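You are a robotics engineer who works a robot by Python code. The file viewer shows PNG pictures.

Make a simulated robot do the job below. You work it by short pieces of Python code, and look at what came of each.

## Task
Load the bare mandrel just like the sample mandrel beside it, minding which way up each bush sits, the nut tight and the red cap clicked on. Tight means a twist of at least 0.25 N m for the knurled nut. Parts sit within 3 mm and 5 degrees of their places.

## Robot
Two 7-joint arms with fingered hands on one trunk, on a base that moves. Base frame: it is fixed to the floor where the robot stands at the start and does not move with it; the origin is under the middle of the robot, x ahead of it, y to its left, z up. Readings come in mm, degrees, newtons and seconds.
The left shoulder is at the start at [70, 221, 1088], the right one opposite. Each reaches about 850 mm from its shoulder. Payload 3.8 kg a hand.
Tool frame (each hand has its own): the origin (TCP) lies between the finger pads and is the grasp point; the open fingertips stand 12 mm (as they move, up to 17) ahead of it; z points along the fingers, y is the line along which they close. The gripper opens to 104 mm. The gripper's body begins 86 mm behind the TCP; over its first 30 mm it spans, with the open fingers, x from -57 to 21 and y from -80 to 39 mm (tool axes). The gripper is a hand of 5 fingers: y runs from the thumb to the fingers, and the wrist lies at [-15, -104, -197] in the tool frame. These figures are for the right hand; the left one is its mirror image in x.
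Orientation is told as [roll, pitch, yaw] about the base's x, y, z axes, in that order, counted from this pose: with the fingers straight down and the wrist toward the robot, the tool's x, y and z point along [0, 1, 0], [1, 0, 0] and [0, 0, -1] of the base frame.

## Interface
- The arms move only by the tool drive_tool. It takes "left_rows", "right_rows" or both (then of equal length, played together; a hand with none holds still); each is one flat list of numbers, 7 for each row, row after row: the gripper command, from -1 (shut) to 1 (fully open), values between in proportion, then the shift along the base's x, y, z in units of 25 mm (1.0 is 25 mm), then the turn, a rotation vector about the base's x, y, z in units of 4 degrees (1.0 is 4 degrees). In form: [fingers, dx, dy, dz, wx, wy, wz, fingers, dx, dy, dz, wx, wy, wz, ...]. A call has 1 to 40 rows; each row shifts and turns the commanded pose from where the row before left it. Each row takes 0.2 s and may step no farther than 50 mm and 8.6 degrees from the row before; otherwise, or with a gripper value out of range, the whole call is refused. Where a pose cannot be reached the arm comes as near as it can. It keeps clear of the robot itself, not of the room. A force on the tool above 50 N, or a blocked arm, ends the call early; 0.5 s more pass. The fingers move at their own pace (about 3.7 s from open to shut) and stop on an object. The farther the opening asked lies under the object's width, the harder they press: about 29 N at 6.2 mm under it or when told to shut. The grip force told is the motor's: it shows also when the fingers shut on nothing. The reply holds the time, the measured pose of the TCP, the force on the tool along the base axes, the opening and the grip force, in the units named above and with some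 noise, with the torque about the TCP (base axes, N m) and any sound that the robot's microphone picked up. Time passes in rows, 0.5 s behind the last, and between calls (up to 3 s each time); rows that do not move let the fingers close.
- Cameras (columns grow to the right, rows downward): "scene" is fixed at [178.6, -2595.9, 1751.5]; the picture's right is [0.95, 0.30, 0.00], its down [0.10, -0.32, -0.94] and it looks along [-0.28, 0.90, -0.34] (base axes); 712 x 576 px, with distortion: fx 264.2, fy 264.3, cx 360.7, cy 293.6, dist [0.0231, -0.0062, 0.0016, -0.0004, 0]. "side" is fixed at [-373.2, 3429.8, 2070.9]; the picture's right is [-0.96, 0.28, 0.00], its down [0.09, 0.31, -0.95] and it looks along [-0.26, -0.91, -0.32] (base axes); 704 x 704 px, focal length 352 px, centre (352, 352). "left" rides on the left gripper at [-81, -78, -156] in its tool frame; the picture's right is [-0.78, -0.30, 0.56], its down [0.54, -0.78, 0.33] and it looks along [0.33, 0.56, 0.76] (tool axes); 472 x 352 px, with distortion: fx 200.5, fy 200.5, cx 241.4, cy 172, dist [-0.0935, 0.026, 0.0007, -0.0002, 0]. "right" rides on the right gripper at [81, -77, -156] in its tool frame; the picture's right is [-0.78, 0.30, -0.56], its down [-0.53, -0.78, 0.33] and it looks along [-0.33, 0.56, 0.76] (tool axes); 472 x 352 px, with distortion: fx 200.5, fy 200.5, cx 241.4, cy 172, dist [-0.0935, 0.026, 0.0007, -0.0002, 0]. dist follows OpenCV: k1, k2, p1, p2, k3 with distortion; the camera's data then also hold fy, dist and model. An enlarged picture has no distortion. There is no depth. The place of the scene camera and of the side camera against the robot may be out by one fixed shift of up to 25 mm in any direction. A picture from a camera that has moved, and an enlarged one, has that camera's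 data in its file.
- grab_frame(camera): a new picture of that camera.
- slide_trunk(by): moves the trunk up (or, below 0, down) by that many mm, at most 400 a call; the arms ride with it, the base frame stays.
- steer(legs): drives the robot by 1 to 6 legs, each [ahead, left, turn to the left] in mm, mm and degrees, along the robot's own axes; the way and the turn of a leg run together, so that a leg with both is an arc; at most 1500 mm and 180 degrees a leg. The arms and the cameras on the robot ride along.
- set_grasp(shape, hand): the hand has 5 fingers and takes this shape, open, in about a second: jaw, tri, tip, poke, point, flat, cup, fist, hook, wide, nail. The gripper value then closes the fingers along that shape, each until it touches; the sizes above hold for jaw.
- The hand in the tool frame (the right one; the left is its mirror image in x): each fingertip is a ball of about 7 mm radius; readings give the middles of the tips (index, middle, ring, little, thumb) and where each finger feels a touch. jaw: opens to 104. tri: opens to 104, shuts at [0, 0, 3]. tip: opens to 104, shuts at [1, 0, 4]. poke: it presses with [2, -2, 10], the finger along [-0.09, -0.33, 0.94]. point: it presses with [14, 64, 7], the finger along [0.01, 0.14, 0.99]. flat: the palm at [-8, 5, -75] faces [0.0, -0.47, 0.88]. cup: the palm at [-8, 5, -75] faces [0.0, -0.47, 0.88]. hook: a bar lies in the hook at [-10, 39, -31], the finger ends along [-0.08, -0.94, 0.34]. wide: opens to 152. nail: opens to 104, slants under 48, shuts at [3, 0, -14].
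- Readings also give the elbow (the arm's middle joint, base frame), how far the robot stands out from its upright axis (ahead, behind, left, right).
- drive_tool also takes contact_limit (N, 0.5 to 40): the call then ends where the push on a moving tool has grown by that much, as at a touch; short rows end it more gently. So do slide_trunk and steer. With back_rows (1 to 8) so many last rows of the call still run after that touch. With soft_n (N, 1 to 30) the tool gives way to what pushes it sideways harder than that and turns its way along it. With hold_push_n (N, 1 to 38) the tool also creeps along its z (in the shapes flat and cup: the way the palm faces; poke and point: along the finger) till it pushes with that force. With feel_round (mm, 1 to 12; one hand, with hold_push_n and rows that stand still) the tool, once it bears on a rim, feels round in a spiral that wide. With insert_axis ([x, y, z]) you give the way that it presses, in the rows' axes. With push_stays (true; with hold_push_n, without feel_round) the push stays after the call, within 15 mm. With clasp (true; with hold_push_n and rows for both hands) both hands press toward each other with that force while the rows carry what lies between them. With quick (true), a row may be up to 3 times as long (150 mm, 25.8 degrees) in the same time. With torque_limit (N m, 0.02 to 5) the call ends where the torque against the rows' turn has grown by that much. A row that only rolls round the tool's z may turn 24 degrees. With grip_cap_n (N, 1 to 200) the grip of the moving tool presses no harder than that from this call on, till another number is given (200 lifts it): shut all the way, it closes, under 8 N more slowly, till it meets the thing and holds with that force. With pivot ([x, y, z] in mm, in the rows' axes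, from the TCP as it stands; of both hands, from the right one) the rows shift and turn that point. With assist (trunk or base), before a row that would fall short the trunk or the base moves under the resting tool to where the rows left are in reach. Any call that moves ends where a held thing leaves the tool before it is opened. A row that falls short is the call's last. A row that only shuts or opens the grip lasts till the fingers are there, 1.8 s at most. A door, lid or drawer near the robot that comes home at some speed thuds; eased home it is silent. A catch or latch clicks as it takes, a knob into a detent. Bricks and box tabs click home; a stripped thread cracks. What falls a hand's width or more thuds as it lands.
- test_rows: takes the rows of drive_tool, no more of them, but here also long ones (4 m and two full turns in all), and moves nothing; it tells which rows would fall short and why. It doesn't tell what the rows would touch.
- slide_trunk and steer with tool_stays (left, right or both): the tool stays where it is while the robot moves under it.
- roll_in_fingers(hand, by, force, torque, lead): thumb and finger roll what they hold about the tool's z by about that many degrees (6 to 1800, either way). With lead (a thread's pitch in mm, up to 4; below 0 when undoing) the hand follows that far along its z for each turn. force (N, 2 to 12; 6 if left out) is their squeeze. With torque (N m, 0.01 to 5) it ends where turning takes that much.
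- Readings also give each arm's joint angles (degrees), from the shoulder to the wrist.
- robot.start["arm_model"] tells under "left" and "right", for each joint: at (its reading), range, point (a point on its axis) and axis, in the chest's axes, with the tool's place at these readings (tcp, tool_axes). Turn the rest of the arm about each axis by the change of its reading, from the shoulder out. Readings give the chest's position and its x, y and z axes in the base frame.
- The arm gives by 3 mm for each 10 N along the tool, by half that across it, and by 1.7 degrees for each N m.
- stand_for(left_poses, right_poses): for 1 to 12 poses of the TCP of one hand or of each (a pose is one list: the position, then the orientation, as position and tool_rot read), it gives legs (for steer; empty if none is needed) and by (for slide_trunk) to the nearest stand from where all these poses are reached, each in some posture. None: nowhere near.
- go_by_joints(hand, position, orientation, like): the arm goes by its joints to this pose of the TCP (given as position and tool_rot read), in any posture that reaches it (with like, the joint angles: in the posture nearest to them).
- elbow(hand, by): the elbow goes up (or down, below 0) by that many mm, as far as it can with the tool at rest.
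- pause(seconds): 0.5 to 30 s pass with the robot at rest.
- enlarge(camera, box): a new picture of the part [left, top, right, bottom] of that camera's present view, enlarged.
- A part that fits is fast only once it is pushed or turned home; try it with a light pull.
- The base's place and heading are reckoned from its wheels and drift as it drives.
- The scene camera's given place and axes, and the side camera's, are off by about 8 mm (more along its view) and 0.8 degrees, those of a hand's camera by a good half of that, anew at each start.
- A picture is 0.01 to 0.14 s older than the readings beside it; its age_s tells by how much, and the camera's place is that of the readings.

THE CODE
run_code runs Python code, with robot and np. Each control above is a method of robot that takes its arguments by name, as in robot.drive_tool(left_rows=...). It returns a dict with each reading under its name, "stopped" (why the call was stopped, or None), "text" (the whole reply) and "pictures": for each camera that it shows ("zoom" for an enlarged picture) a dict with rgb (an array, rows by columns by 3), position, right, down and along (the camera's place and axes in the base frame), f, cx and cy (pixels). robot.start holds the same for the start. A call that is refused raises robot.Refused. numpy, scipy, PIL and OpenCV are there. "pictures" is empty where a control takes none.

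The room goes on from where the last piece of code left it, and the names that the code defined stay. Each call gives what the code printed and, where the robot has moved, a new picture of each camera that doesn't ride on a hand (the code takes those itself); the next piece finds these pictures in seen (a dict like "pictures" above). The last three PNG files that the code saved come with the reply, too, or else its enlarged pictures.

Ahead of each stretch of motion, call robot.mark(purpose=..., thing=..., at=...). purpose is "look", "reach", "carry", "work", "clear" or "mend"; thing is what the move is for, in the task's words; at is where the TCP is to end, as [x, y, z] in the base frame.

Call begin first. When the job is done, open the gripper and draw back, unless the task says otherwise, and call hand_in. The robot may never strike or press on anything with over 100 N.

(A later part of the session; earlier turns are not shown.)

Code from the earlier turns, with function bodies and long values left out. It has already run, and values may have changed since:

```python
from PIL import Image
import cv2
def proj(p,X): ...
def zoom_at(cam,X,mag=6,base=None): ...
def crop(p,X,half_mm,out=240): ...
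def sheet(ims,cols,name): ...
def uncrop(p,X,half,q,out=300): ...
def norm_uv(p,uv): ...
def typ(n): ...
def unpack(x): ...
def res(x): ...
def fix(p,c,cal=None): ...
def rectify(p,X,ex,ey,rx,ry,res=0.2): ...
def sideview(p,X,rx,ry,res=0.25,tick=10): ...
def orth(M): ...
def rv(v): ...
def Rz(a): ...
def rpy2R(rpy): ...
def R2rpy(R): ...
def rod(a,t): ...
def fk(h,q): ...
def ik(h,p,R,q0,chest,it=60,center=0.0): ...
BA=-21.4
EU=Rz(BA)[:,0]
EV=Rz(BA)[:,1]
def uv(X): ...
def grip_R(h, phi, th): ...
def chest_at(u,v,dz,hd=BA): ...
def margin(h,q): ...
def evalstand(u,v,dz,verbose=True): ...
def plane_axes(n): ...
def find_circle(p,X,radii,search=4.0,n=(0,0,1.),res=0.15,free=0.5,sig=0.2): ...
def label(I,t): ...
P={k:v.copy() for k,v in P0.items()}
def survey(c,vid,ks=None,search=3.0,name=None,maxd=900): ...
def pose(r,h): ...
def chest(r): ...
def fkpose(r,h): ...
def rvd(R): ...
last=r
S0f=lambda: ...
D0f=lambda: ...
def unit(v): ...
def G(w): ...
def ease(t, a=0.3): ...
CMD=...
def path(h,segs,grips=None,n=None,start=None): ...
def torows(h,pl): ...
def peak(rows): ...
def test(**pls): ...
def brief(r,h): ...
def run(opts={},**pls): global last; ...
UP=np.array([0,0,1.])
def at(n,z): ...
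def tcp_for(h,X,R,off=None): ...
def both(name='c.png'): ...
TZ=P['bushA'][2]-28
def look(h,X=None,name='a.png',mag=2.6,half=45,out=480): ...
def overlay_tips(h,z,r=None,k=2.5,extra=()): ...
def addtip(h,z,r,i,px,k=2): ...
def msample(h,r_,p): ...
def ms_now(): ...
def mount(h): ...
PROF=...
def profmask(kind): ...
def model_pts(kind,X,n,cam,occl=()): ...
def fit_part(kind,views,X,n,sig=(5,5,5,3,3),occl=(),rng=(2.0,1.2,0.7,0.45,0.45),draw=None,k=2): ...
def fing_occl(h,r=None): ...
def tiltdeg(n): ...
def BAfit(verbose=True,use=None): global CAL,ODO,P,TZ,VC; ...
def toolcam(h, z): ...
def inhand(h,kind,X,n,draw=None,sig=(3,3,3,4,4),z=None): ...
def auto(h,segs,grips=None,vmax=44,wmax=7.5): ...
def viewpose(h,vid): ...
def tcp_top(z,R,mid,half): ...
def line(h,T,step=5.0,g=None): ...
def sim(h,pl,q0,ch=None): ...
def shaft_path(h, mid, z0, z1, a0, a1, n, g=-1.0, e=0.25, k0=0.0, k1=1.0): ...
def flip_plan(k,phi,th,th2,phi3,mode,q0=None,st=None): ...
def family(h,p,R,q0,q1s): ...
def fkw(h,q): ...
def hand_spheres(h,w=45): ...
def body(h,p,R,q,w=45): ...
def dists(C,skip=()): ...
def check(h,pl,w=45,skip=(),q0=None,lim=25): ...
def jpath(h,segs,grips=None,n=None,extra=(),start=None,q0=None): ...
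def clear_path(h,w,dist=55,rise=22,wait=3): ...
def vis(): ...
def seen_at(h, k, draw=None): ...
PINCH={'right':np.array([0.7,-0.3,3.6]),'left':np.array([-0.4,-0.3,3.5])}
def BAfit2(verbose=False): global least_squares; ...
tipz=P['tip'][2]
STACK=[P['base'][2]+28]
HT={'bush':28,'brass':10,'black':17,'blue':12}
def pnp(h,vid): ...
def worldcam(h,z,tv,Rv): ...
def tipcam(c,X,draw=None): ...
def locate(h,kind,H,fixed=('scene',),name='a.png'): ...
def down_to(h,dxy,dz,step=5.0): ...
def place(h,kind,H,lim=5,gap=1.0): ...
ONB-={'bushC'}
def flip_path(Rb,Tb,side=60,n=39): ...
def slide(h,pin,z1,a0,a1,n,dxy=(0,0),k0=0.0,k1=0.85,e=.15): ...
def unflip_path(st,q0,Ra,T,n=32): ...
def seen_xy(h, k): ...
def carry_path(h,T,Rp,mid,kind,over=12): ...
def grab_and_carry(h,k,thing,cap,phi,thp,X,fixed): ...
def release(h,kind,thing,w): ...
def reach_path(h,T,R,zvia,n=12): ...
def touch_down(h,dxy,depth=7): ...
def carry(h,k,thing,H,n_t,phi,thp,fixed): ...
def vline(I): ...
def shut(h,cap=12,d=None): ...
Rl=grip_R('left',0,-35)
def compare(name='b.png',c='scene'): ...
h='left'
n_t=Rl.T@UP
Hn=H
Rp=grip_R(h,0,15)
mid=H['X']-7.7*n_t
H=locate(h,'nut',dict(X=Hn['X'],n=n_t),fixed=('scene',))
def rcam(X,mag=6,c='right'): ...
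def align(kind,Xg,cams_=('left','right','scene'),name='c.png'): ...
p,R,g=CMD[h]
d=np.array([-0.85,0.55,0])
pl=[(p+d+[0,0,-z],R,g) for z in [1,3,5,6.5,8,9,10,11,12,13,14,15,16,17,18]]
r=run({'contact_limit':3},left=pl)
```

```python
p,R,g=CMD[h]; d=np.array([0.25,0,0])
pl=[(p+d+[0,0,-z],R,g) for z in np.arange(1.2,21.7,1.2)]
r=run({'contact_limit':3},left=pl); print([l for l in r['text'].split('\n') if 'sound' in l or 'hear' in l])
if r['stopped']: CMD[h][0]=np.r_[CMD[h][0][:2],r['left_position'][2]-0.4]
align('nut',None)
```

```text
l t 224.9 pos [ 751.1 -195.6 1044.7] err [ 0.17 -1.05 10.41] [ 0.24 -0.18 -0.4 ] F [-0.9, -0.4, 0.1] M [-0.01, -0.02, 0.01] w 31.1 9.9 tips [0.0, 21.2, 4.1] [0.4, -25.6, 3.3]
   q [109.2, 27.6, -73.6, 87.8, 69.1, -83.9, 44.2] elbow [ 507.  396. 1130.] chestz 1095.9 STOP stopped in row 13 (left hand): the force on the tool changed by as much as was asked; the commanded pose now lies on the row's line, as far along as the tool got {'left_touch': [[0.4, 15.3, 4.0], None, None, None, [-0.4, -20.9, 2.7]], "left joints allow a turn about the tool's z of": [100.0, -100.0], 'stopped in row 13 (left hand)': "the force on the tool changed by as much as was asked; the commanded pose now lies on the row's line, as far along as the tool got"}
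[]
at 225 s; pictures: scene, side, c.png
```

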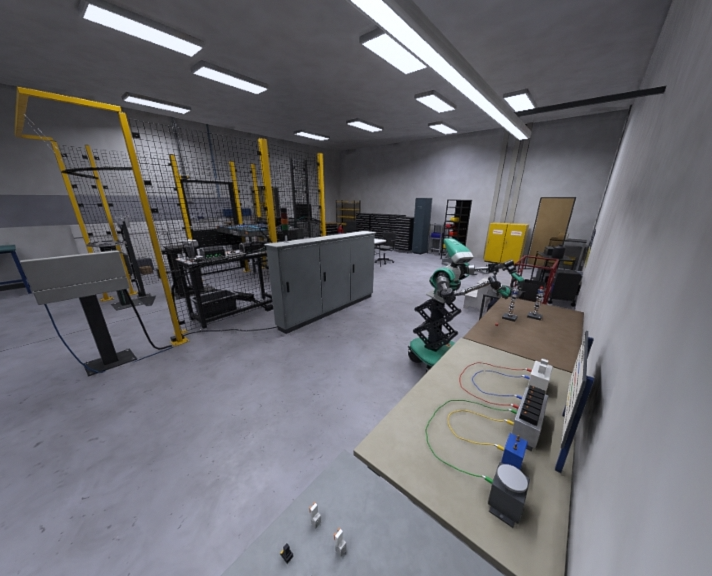

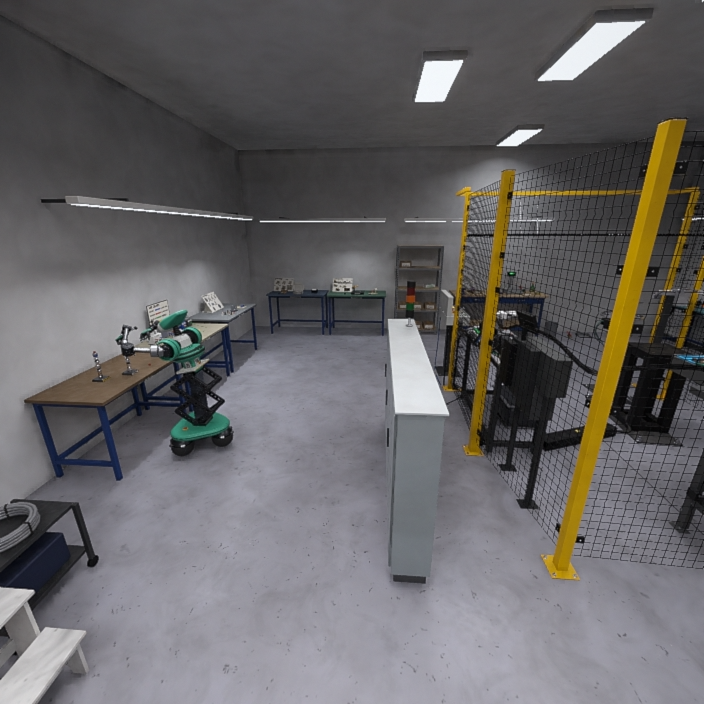

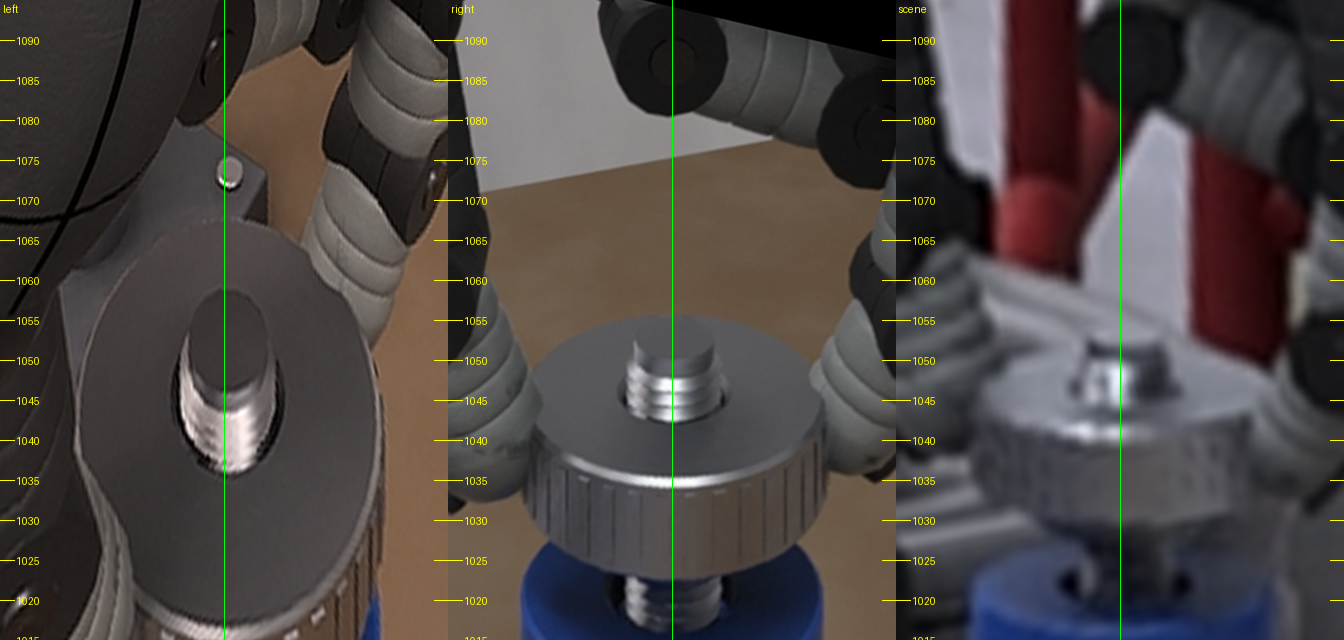

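```python
def nutz(zg):
    z=rcam(at('tip',1045),6,'right'); best=None
    for dz in(-2,0,2):
        f=fit_part('nut',[z],at('tip',zg+dz),UP,sig=(.15,.15,5,1,1),occl=fing_occl('left'))
        if best is None or f['w']>best['w']: best=f
    print('nut top',best['X'],tiltdeg(best['n']),'rms %.2f w %.0f'%(best['rms'],best['w'])); return best['X'][2]
zn0=nutz(1045.3)
robot.mark(purpose='work',thing='knurled nut: run it down and tighten it',at=(CMD[h][0]-[0,0,9]).tolist())
r=robot.roll_in_fingers(hand='left',by=360,force=6,torque=0.35,lead=1.75); last=r; print(r['text'])
zn1=nutz(zn0-1.75); align('nut',None)
```

```text
nut top [ 749.17 -194.19 1046.16] [0.05 0.13] rms 0.20 w 172
clock: 249.3
left_position: [750.7, -195.1, 1043.2]
left_tool_rot: [0.3, 0.0, -36.8]
left_wrist_force: [-0.3, 1.2, -0.3]
left_moment: [0.03, -0.04, -0.03]
left_gripper_width: 40.2
left_grip_force: 0.1
left_shape: tip
left_fingertips: [[-1.0, 26.2, 3.9], [7.7, -2.1, -51.8], [25.1, -5.7, -60.2], [37.0, -6.4, -65.7], [1.1, -29.6, 3.9]]
left_joint angles: [109.0, 27.6, -73.7, 88.0, 69.0, -83.8, 44.4]
left_elbow: [617.8, 180.5, 1127.0]
right_position: [621.1, -382.1, 1034.2]
right_tool_rot: [36.1, 0.0, -1.8]
right_wrist_force: [0.8, 0.1, -0.9]
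right_moment: [0.03, -0.06, -0.02]
right_gripper_width: 39.1
right_grip_force: 0.0
right_shape: tip
right_fingertips: [[0.8, 28.0, 4.2], [-7.9, -4.2, -47.8], [-25.5, -6.8, -55.5], [-36.5, -9.3, -62.1], [0.6, -28.2, 3.1]]
right_joint angles: [77.2, 58.8, -40.9, 95.6, 102.2, -73.6, 22.9]
right_elbow: [214.9, -509.7, 1036.6]
trunk travel left (down, up): [-172.0, 285.0]
robot x, y, heading: [180.4, 5.4, -22.7]
stands out: [655.0, 359.0, 405.0, 537.0]
chest position: [208.9, -6.9, 1095.9]
chest axes: [[0.9041, -0.3716, -0.2108], [0.3802, 0.9249, 0.0001], [0.1949, -0.0802, 0.9775]]
fingers rolled: 357.0
strokes: 12
nut top [ 749.23 -194.25 1043.76] [0.03 0.15] rms 0.19 w 203
at 249 s; pictures: scene, side, c.png
```

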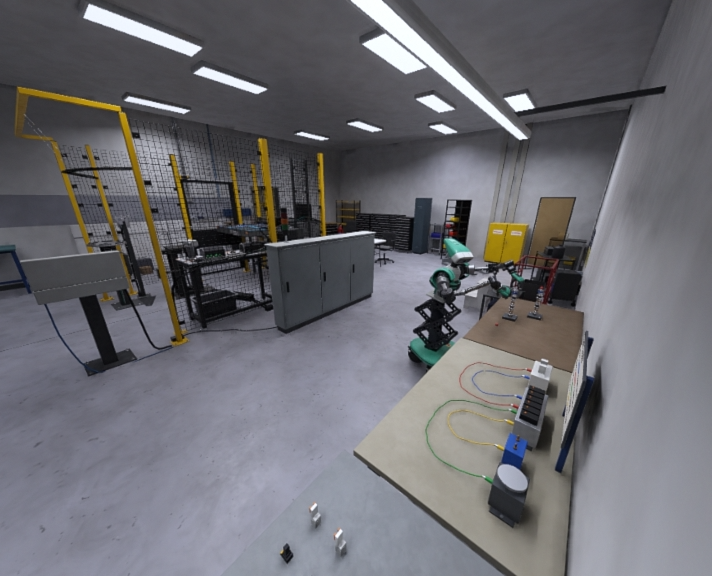

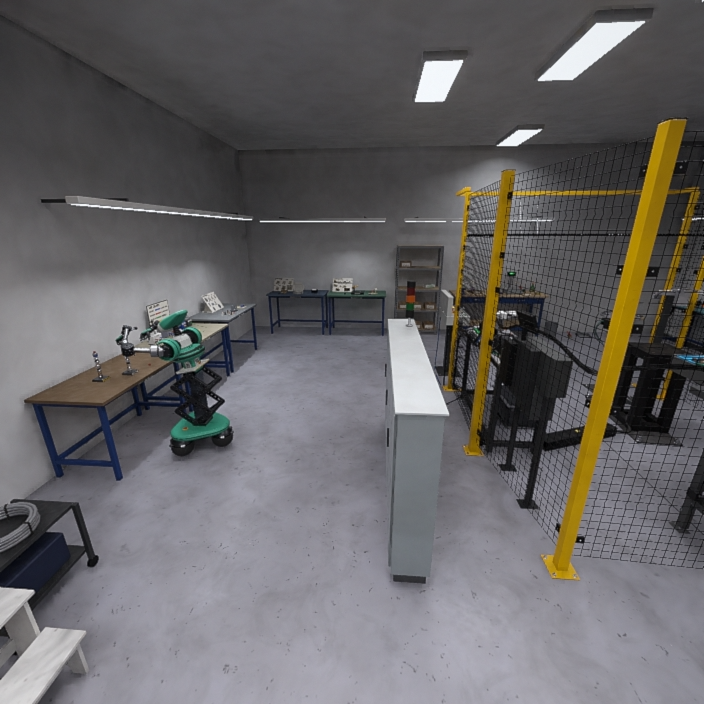

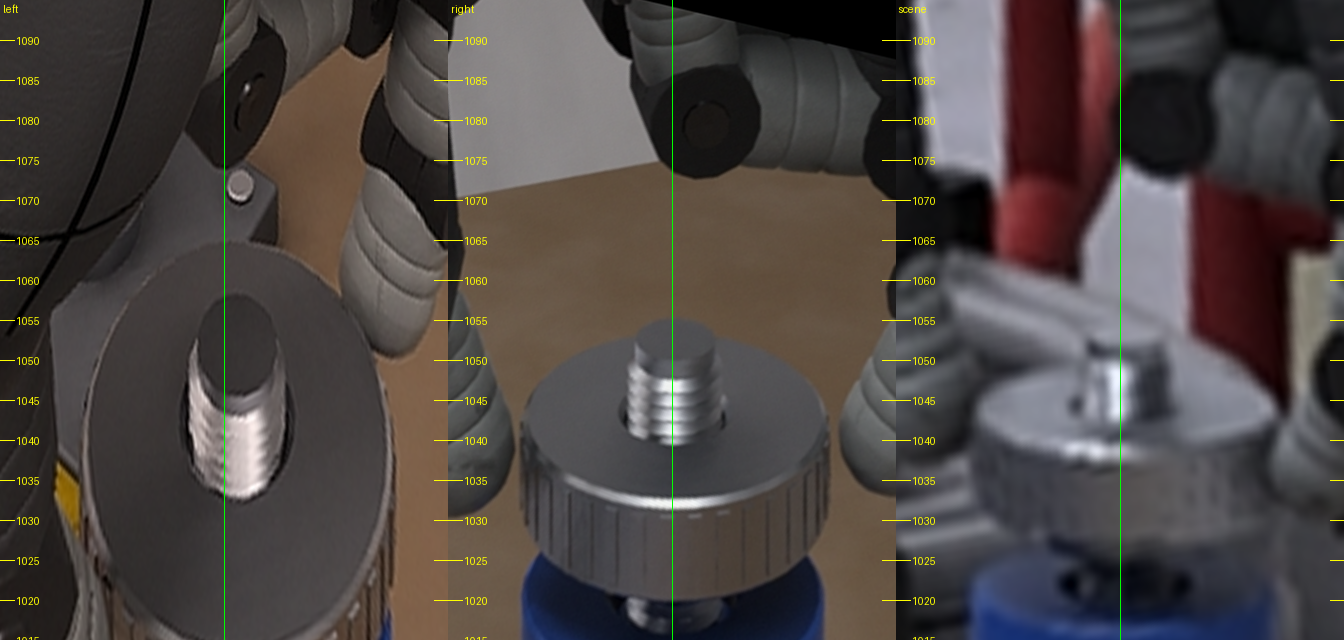

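```python
def roll(by,lead,torque=0.35,force=6):
    global last
    r=robot.roll_in_fingers(hand='left',by=by,force=force,torque=torque,lead=lead); last=r
    CMD['left'][0]=np.array(r['left_position'],float); brief(r,'left'); return r
r=roll(890,2.0)
zn2=nutz(zn1-5); align('nut',None)
```

```text
l t 305.0 pos [ 752.7 -195.2 1036.9] err [0. 0. 0.] [ 0.24 -0.18 -0.4 ] F [0.0, 0.1, -1.4] M [0.02, -0.01, -0.02] w 40.7 0.1 tips [0.1, 25.8, 3.6] [-0.4, -30.8, 2.4]
   q [108.5, 27.8, -73.8, 88.4, 68.6, -83.4, 44.6] elbow [ 509.  396. 1126.] chestz 1095.9   {'left_mean force': [-0.4, 0.53, 0.06], 'right_mean force': [0.03, -0.01, 0.01], 'fingers rolled': 890.0, 'strokes': 27}
nut top [ 749.24 -194.26 1037.84] [-0.02  0.24] rms 0.19 w 220
at 305 s; pictures: scene, side, c.png
```

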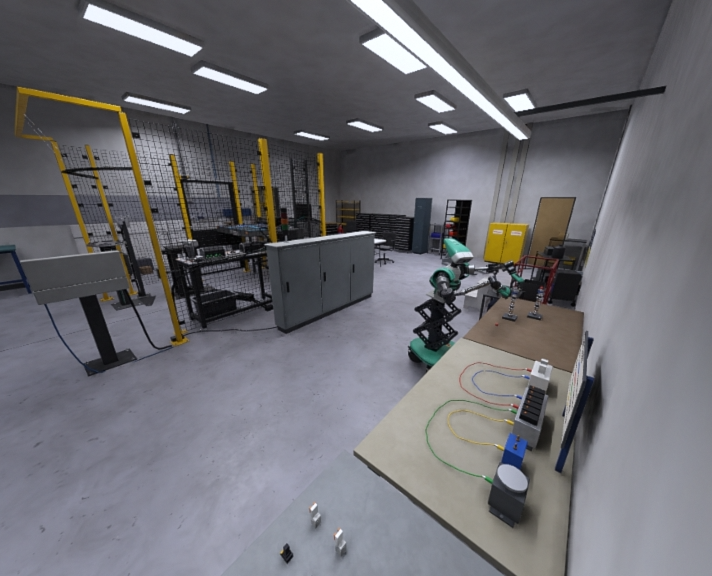

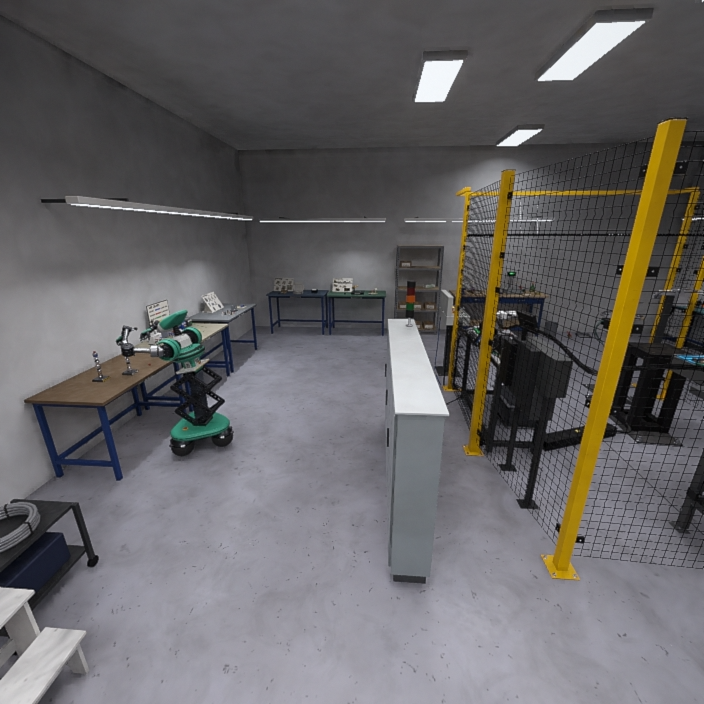

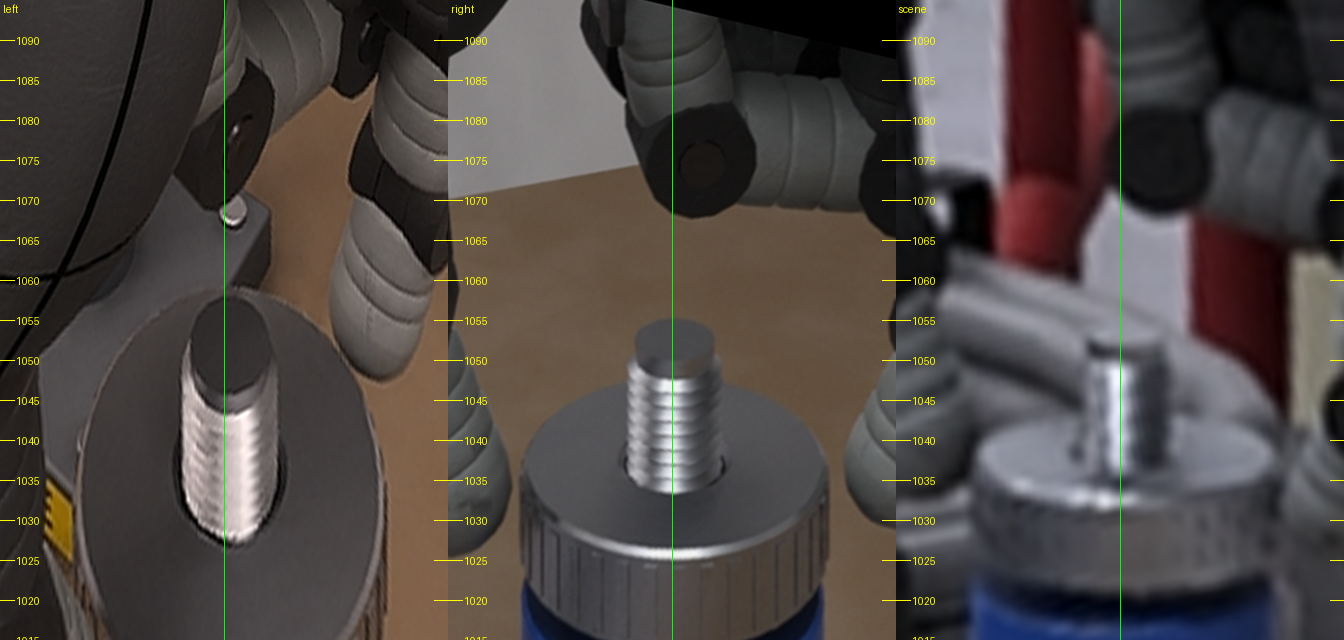

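```python
p,R,_=CMD[h]; r=run(left=[(p+[0,0,-1.8],R,G(41))])
r=roll(540,2.4,torque=0.4,force=8); print([l for l in r['text'].split('\n') if not l.startswith(('left_','right_'))])
zn3=nutz(zn2-1); align('nut',None)
```

```text
l t 305.6 pos [ 750.9 -194.9 1036.5] err [-1.8  0.3  1.4] [ 0.3 -0.1 -0.4] F [0.3, -0.6, 0.0] M [-0.01, -0.02, 0.0] w 39.9 0.0 tips [0.5, 28.9, 3.8] [0.2, -28.1, 3.3]
   q [108.2, 28.0, -73.9, 88.8, 68.4, -83.3, 44.8] elbow [ 506.  397. 1125.] chestz 1095.9   {"left joints allow a turn about the tool's z of": [100.0, -100.0]}
l t 374.9 pos [ 751.  -196.6 1032.1] err [0. 0. 0.] [ 0.27 -0.36 20.8 ] F [0.5, 0.4, -0.2] M [-0.03, 0.01, -0.03] w 54.4 0.1 tips [0.0, 34.2, 3.9] [0.0, -34.0, 2.9]
   q [108.6, 22.7, -75.0, 87.3, 60.0, -94.4, 65.8] elbow [ 518.  372. 1128.] chestz 1096.4 STOP the twist at the wrist rose to the torque asked for {'fingers rolled': 536.0, 'strokes': 21}
['clock: 374.9', 'trunk travel left (down, up): [-172.0, 284.0]', 'robot x, y, heading: [180.4, 5.4, -22.7]', 'stands out: [661.0, 359.0, 379.0, 537.0]', 'chest position: [208.7, -7.1, 1096.4]', 'chest axes: [[0.9043, -0.3716, -0.2102], [0.3802, 0.9249, 0.0003], [0.1943, -0.0802, 0.9777]]', 'fingers rolled: 536.0', 'strokes: 21', 'stopped: the twist at the wrist rose to the torque asked for']
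nut top [ 749.25 -194.28 1036.96] [0.25 0.16] rms 0.21 w 227
at 375 s; pictures: scene, side, c.png
```

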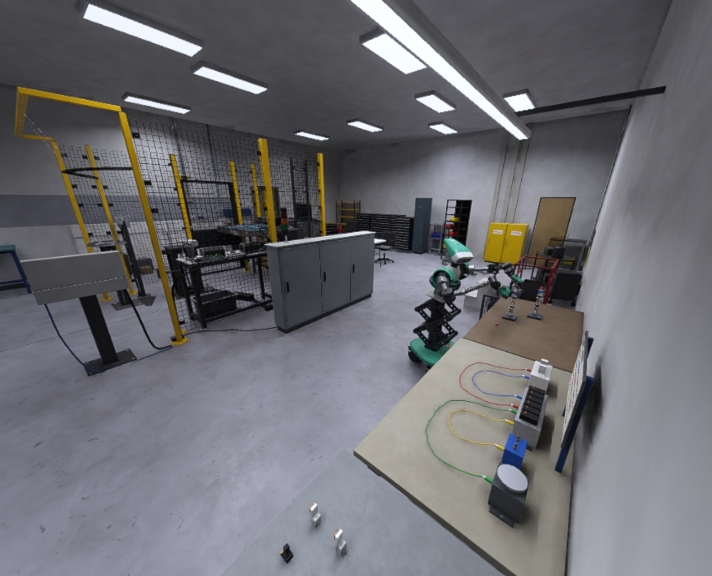

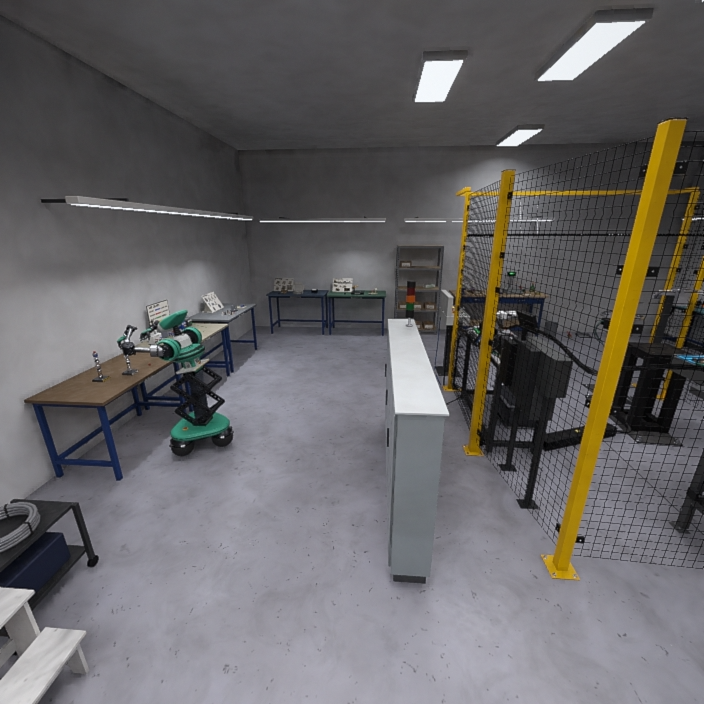

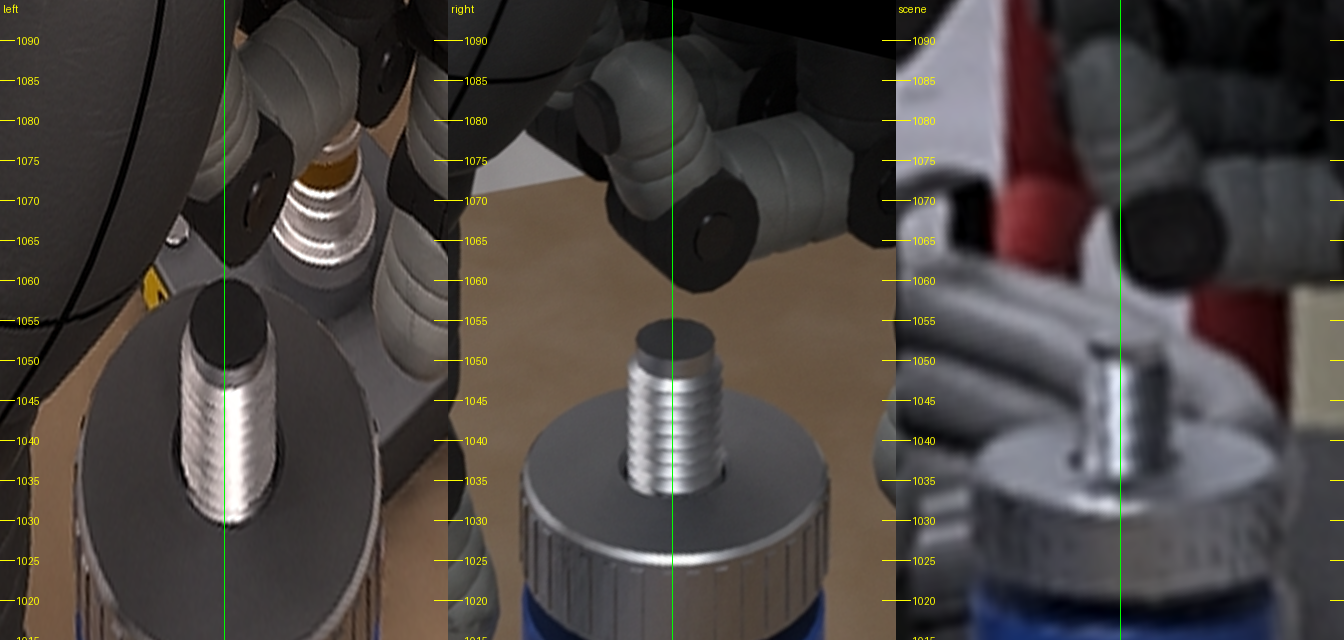

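```python
t,R=pose(last,h); th_now=-(R2rpy(R)[2]-BA); Rn=grip_R(h,0,th_now); CMD[h]=[t,Rn,G(54)]
f=inhand(h,'nut',Rn.T@(at('tip',1036.7)-t),Rn.T@UP,sig=(1,1,1,.3,.3))
def knurl():
    z=rcam(at('tip',1035),6,'right'); v=z['position']-P['tip']; a0=np.arctan2(v[1],v[0]); a=a0+np.radians(np.arange(-70,70,0.2)); zz=np.arange(1038,1024,-0.15)
    W=np.stack(np.broadcast_arrays(P['tip'][0]+0.2+19.2*np.cos(a)[None],P['tip'][1]-0.2+19.2*np.sin(a)[None],zz[:,None]),-1)
    u=proj(z,W.reshape(-1,3)).reshape(len(zz),len(a),2).astype(np.float32); return Image.fromarray(cv2.remap(z['rgb'],u[...,0],u[...,1],cv2.INTER_CUBIC))
k0=knurl()
d=Rn@np.array([f['X'][0]+0.2,f['X'][1]+1.5,0])+[0,0,2.0]; print(d)
r=run({'grip_cap_n':24},left=[(t+d,Rn,G(50)),(t+d,Rn,-1.0)])
p,R,g=CMD[h]; c=p+R@np.array([-0.2,-1.5,0])
pl=[(c+Rz(-a)@(p-c),Rz(-a)@R,-1.0) for a in np.arange(1.2,30,1.2)]
r=run({'torque_limit':0.36},left=pl); print('turned',R2rpy(R)[2]-r['left_tool_rot'][2])
k1=knurl(); sheet([k0,k1],1,'a.png'); align('nut',None)
```

```text
in hand [ 1.45 -2.42 -3.72] phi 0.03 side -0.05 rms 0.20
[-0.45  1.84  2.  ]
l t 376.8 pos [ 751.1 -196.6 1034.4] err [ 0.55 -1.84  0.3 ] [ 0.14 -0.25 -0.5 ] F [1.3, -6.4, -0.1] M [-0.02, 0.03, -0.18] w 28.5 16.8 tips [0.7, 20.2, 3.9] [-0.9, -23.7, 3.0]
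   q [108.8, 22.9, -74.8, 87.6, 60.2, -94.4, 65.6] elbow [ 518.  372. 1128.] chestz 1097.2   {'left_touch': [[0.7, 17.3, 4.0], None, None, None, [0.7, -20.4, 3.0]], "left joints allow a turn about the tool's z of": [120.0, -80.0]}
l t 384.7 pos [ 751.7 -194.1 1035.4] err [1.43 1.36 1.3 ] [ 0.15 -0.56  0.7 ] F [1.9, -1.2, 0.8] M [-0.01, -0.03, 0.36] w 28.4 24.4 tips [-1.6, 20.3, 4.3] [-2.1, -24.4, 2.8]
   q [105.6, 29.1, -70.7, 89.1, 69.4, -81.6, 37.0] elbow [ 506.  400. 1111.] chestz 1095.4   {'left_touch': [[-1.8, 17.8, 3.7], None, None, None, [-2.2, -18.8, 2.9]], "left joints allow a turn about the tool's z of": [90.0, -110.0]}
turned 28.10000000000001
at 385 s; pictures: scene, side, a.png, c.png
```

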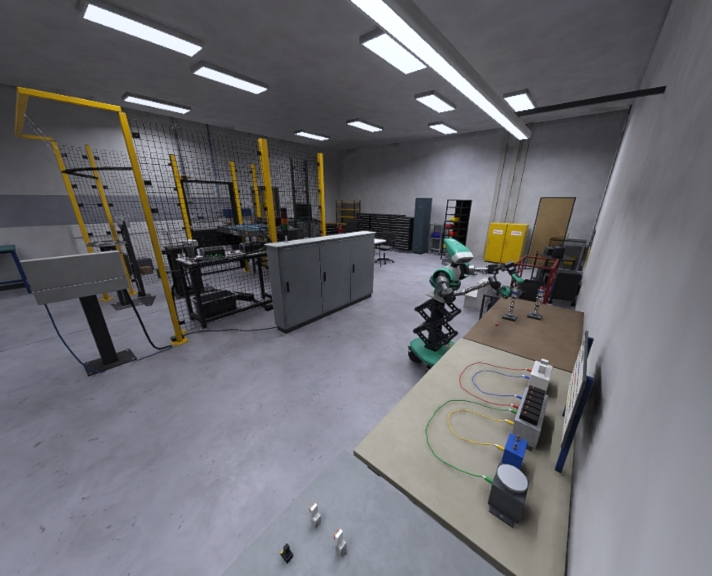

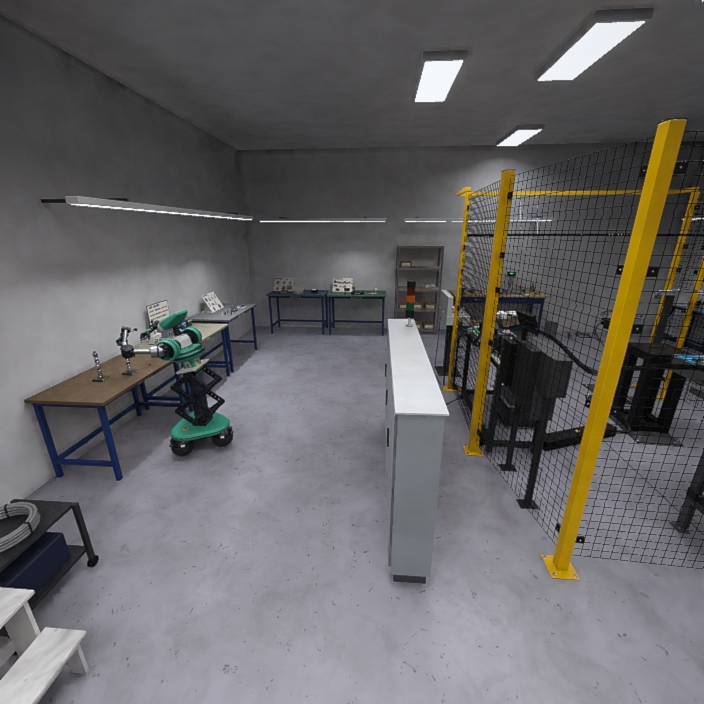

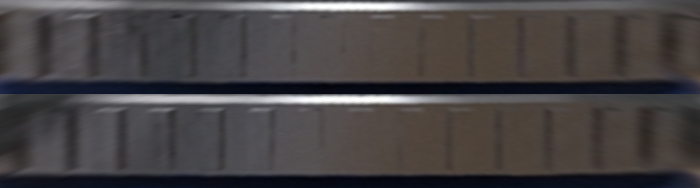

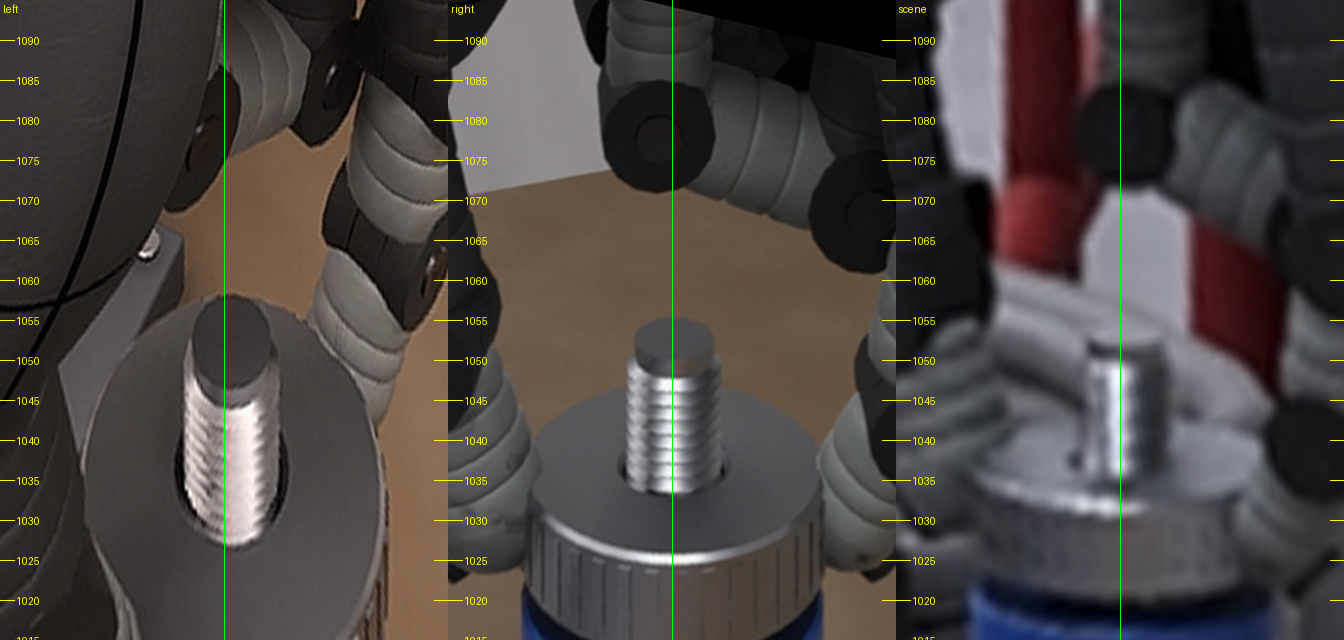

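```python
r=robot.pause(seconds=0.5); last=r; brief(r,'left'); k2=knurl(); sheet([k0,k1,k2],1,'a.png'); nutz(1037)
```

```text
l t 385.2 pos [ 751.7 -194.2 1035.5] err [1.43 1.26 1.4 ] [ 0.15 -0.56  0.7 ] F [1.3, -0.8, -0.1] M [0.0, -0.06, 0.28] w 28.3 24.1 tips [-1.6, 20.3, 4.3] [-2.1, -24.4, 2.8]
   q [105.6, 29.1, -70.7, 89.1, 69.4, -81.6, 36.9] elbow [ 506.  400. 1111.] chestz 1095.4   {'left_mean force': [1.78, -0.1, -0.16], 'left_touch': [[-1.9, 18.6, 3.7], None, None, None, [-2.0, -19.0, 3.4]], 'right_mean force': [0.13, -0.23, -0.07]}
nut top [ 749.24 -194.26 1038.04] [0.72 0.33] rms 0.23 w 158
at 385 s; pictures: scene, side, a.png
```

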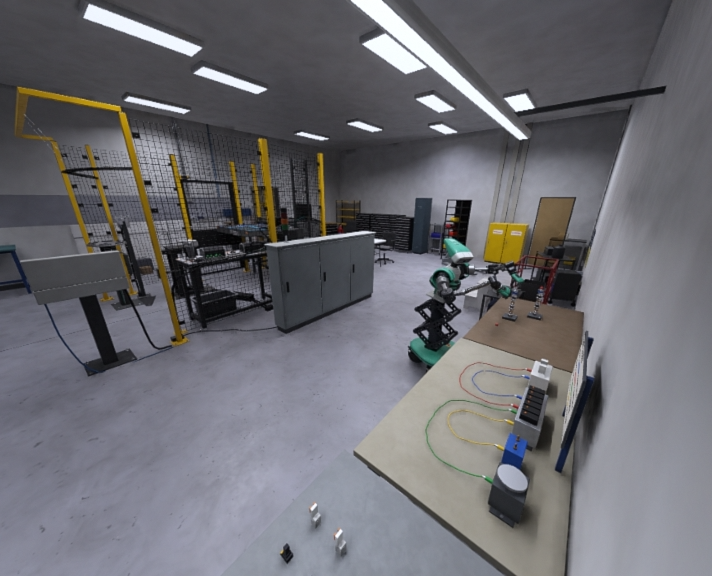

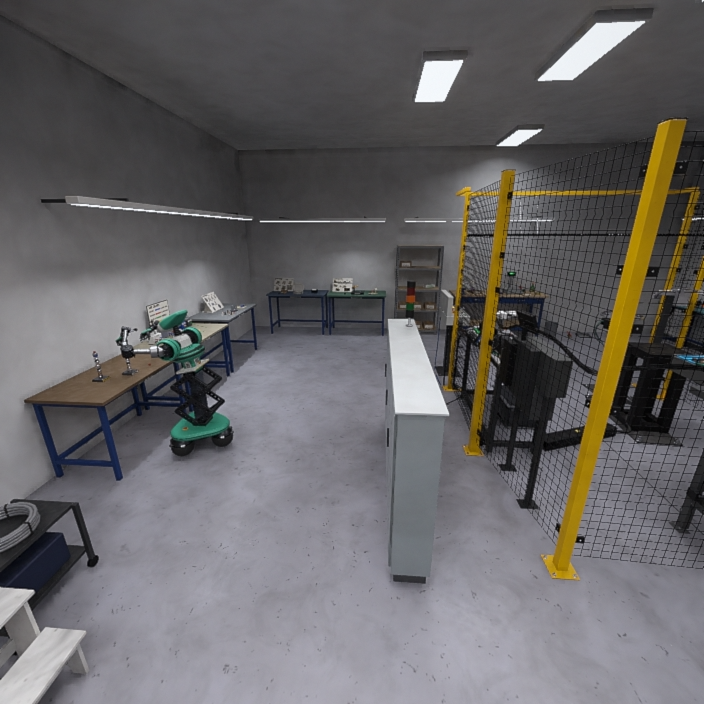

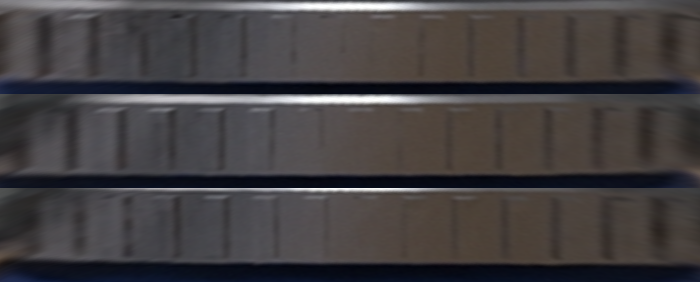

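```python
zref=rcam(at('tip',1035),6,'right')
def knurl():
    z=rcam(at('tip',1035),6,'right')
    for k in('position','right','down','along'): z[k]=zref[k]
    v=z['position']-P['tip']; a0=np.arctan2(v[1],v[0]); a=a0+np.radians(np.arange(-70,70,0.2)); zz=np.arange(1039,1025,-0.15)
    W=np.stack(np.broadcast_arrays(P['tip'][0]+0.2+19.2*np.cos(a)[None],P['tip'][1]-0.2+19.2*np.sin(a)[None],zz[:,None]),-1)
    u=proj(z,W.reshape(-1,3)).reshape(len(zz),len(a),2).astype(np.float32); return Image.fromarray(cv2.remap(z['rgb'],u[...,0],u[...,1],cv2.INTER_CUBIC))
k2=knurl()
p,R,g=CMD[h]; c=p+R@np.array([-1.0,-1.5,0])
pl=[(c+Rz(-a)@(p-c),Rz(-a)@R,-1.0) for a in np.arange(1,8.1,1.0)]
r=run({'torque_limit':0.2,'grip_cap_n':30},left=pl); print('turned',R2rpy(R)[2]+0.7-r['left_tool_rot'][2])
k3=knurl(); sheet([k2,k3],1,'a.png')
```

```text
l t 387.1 pos [ 751.5 -193.8 1035.4] err [1.3 1.9 1.3] [ 0.17 -0.38  1.  ] F [4.1, -1.0, -0.2] M [-0.06, -0.05, 0.47] w 27.2 29.2 tips [1.2, 20.0, 4.5] [-3.5, -23.0, 3.4]
   q [104.3, 29.7, -68.9, 88.0, 73.2, -79.5, 27.6] elbow [ 504.  406. 1106.] chestz 1095.4   {'left_touch': [[0.2, 18.1, 3.7], None, None, None, [-2.6, -19.0, 2.0]], "left joints allow a turn about the tool's z of": [80.0, -120.0]}
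turned 7.70000000000001
at 387 s; pictures: scene, side, a.png
```

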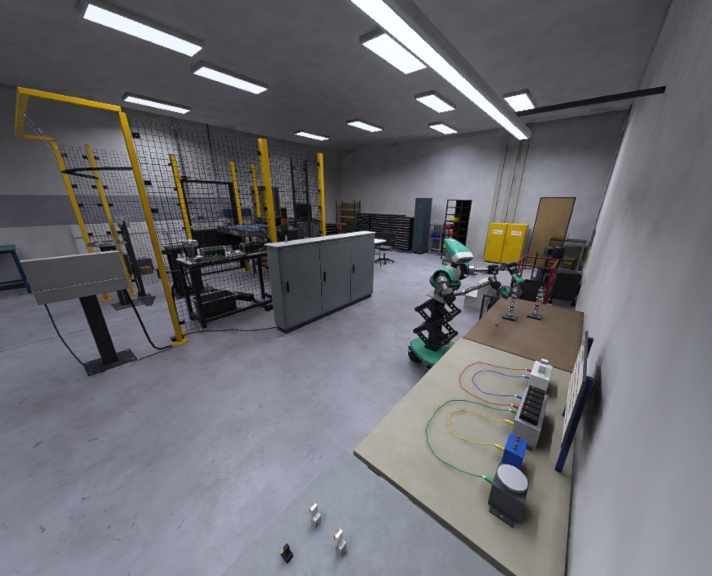

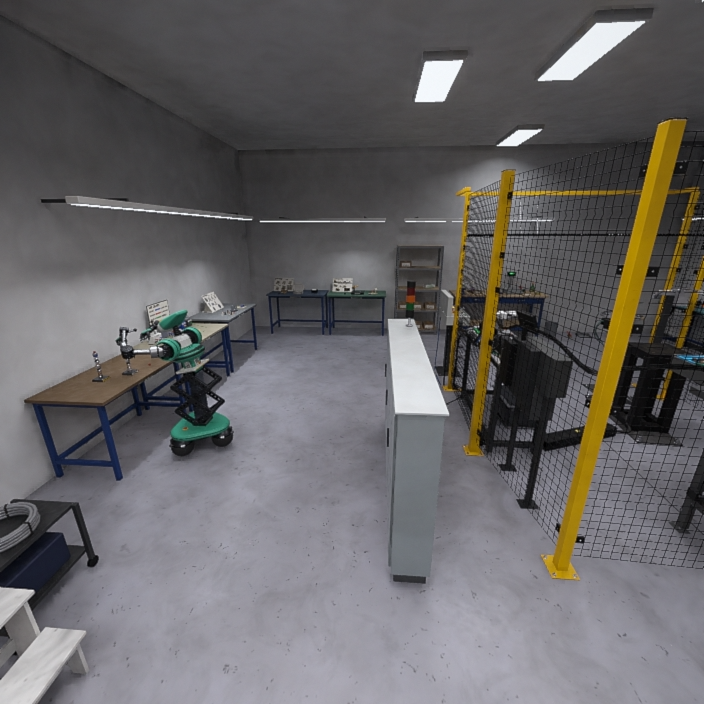

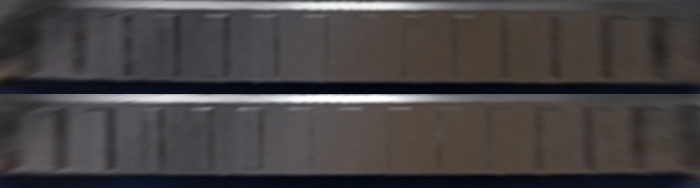

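```python
STACK.append(1036.6); h='left'; CMD[h][0]=CMD[h][0]+[1,1,1]
p,R,_=CMD[h]; Tl=717*EU+325*EV+[0,0,1050]; Rl=grip_R(h,30,22)
pl=auto(h,[(p+[0,0,55],None,3,8,.5),(Tl+[0,0,40],Rl,6.5,15,.45),(Tl,None,10,16,.5)],{1:G(62)}); check(h,pl,60,lim=50)
robot.mark(purpose='clear',thing='knurled nut',at=Tl.tolist()); r=run(left=pl); ms_now()
k4=knurl(); sheet([k2,k3,k4],1,'b.png')
h='right'; PROF['cap']=[(0,0),(6.5,0),(9.5,-3),(9.5,-16),(0,-16)]; HT['cap']=16
CAPTOP=at('cap',TZ+16.2); print(P['cap'],CAPTOP)
Rr=grip_R(h,0,20); Tr=tcp_for(h,at('cap',TZ+13),Rr)
pl=auto(h,[(np.r_[Tr[:2],CMD[h][0][2]],Rr,0,9,.4),(Tr,None,0,12,.45)]); check(h,pl,40,lim=50)
robot.mark(purpose='reach',thing='red cap',at=(Tr-[0,0,4]).tolist()); r=run(right=pl); ms_now()
dr=[]; f=inhand(h,'cap',Rr.T@(CAPTOP-Tr),Rr.T@UP,dr,sig=(1,1,1,.2,.2)); print('pinch - axis',Rr@(PINCH[h]-f['X'])); sheet(dr,1,'c.png')
zs=look(h,mag=3,half=40)
```

```text
left 19 rows; ik err 0.0 margin 31 qstep 7 min|q6| 77 end [ 87.  67. -49.  91. 109. -77.  13.] {'shaft': (4.5, 'curl', 1), 'stack': (7.8, 'thumb', 4), 'other': (177.3, 'index', 4)}
l t 392.4 pos [ 784.9   42.1 1050. ] err [-1.25  1.12  0.  ] [ 0.36 -0.2   0.1 ] F [0.0, 0.7, -0.3] M [0.01, 0.01, -0.01] w 60.5 0.0 tips [0.1, 37.5, 3.8] [-0.3, -39.3, 3.2]
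   q [88.7, 68.0, -51.7, 91.6, 109.2, -76.3, 12.7] elbow [ 375.  548. 1073.] chestz 1095.4   {"left joints allow a turn about the tool's z of": [80.0, -140.0]}
[ 621.31 -382.73  794.16] [ 621.31 -382.73  796.26]
right 12 rows; ik err 0.0 margin 33 qstep 9 min|q6| 59 end [ 65.  59. -62. 109.  54. -59.  29.] {'bench': (5.6, 'index', 12), 'cap': (9.7, 'thumb', 11), 'other': (382.3, 'cam', 8)}
r t 395.1 pos [ 620.  -382.3  795.7] err [-1.59  1.14 -0.96] [ 0.39 -0.21 -0.2 ] F [0.5, 0.0, -0.2] M [0.02, 0.01, -0.01] w 38.9 0.0 tips [0.8, 28.0, 4.2] [0.6, -28.2, 3.1]
   q [63.8, 59.0, -60.8, 110.1, 53.6, -58.6, 29.9] elbow [ 371. -391.  991.] chestz 1095.9   {"right joints allow a turn about the tool's z of": [150.0, -180.0]}
in hand [-0.32  1.09  0.25] phi 0.02 side -0.02 rms 0.18
pinch - axis [-1.37  1.06 -3.35]
at 395 s; pictures: scene, side, b.png, c.png, a.png
```

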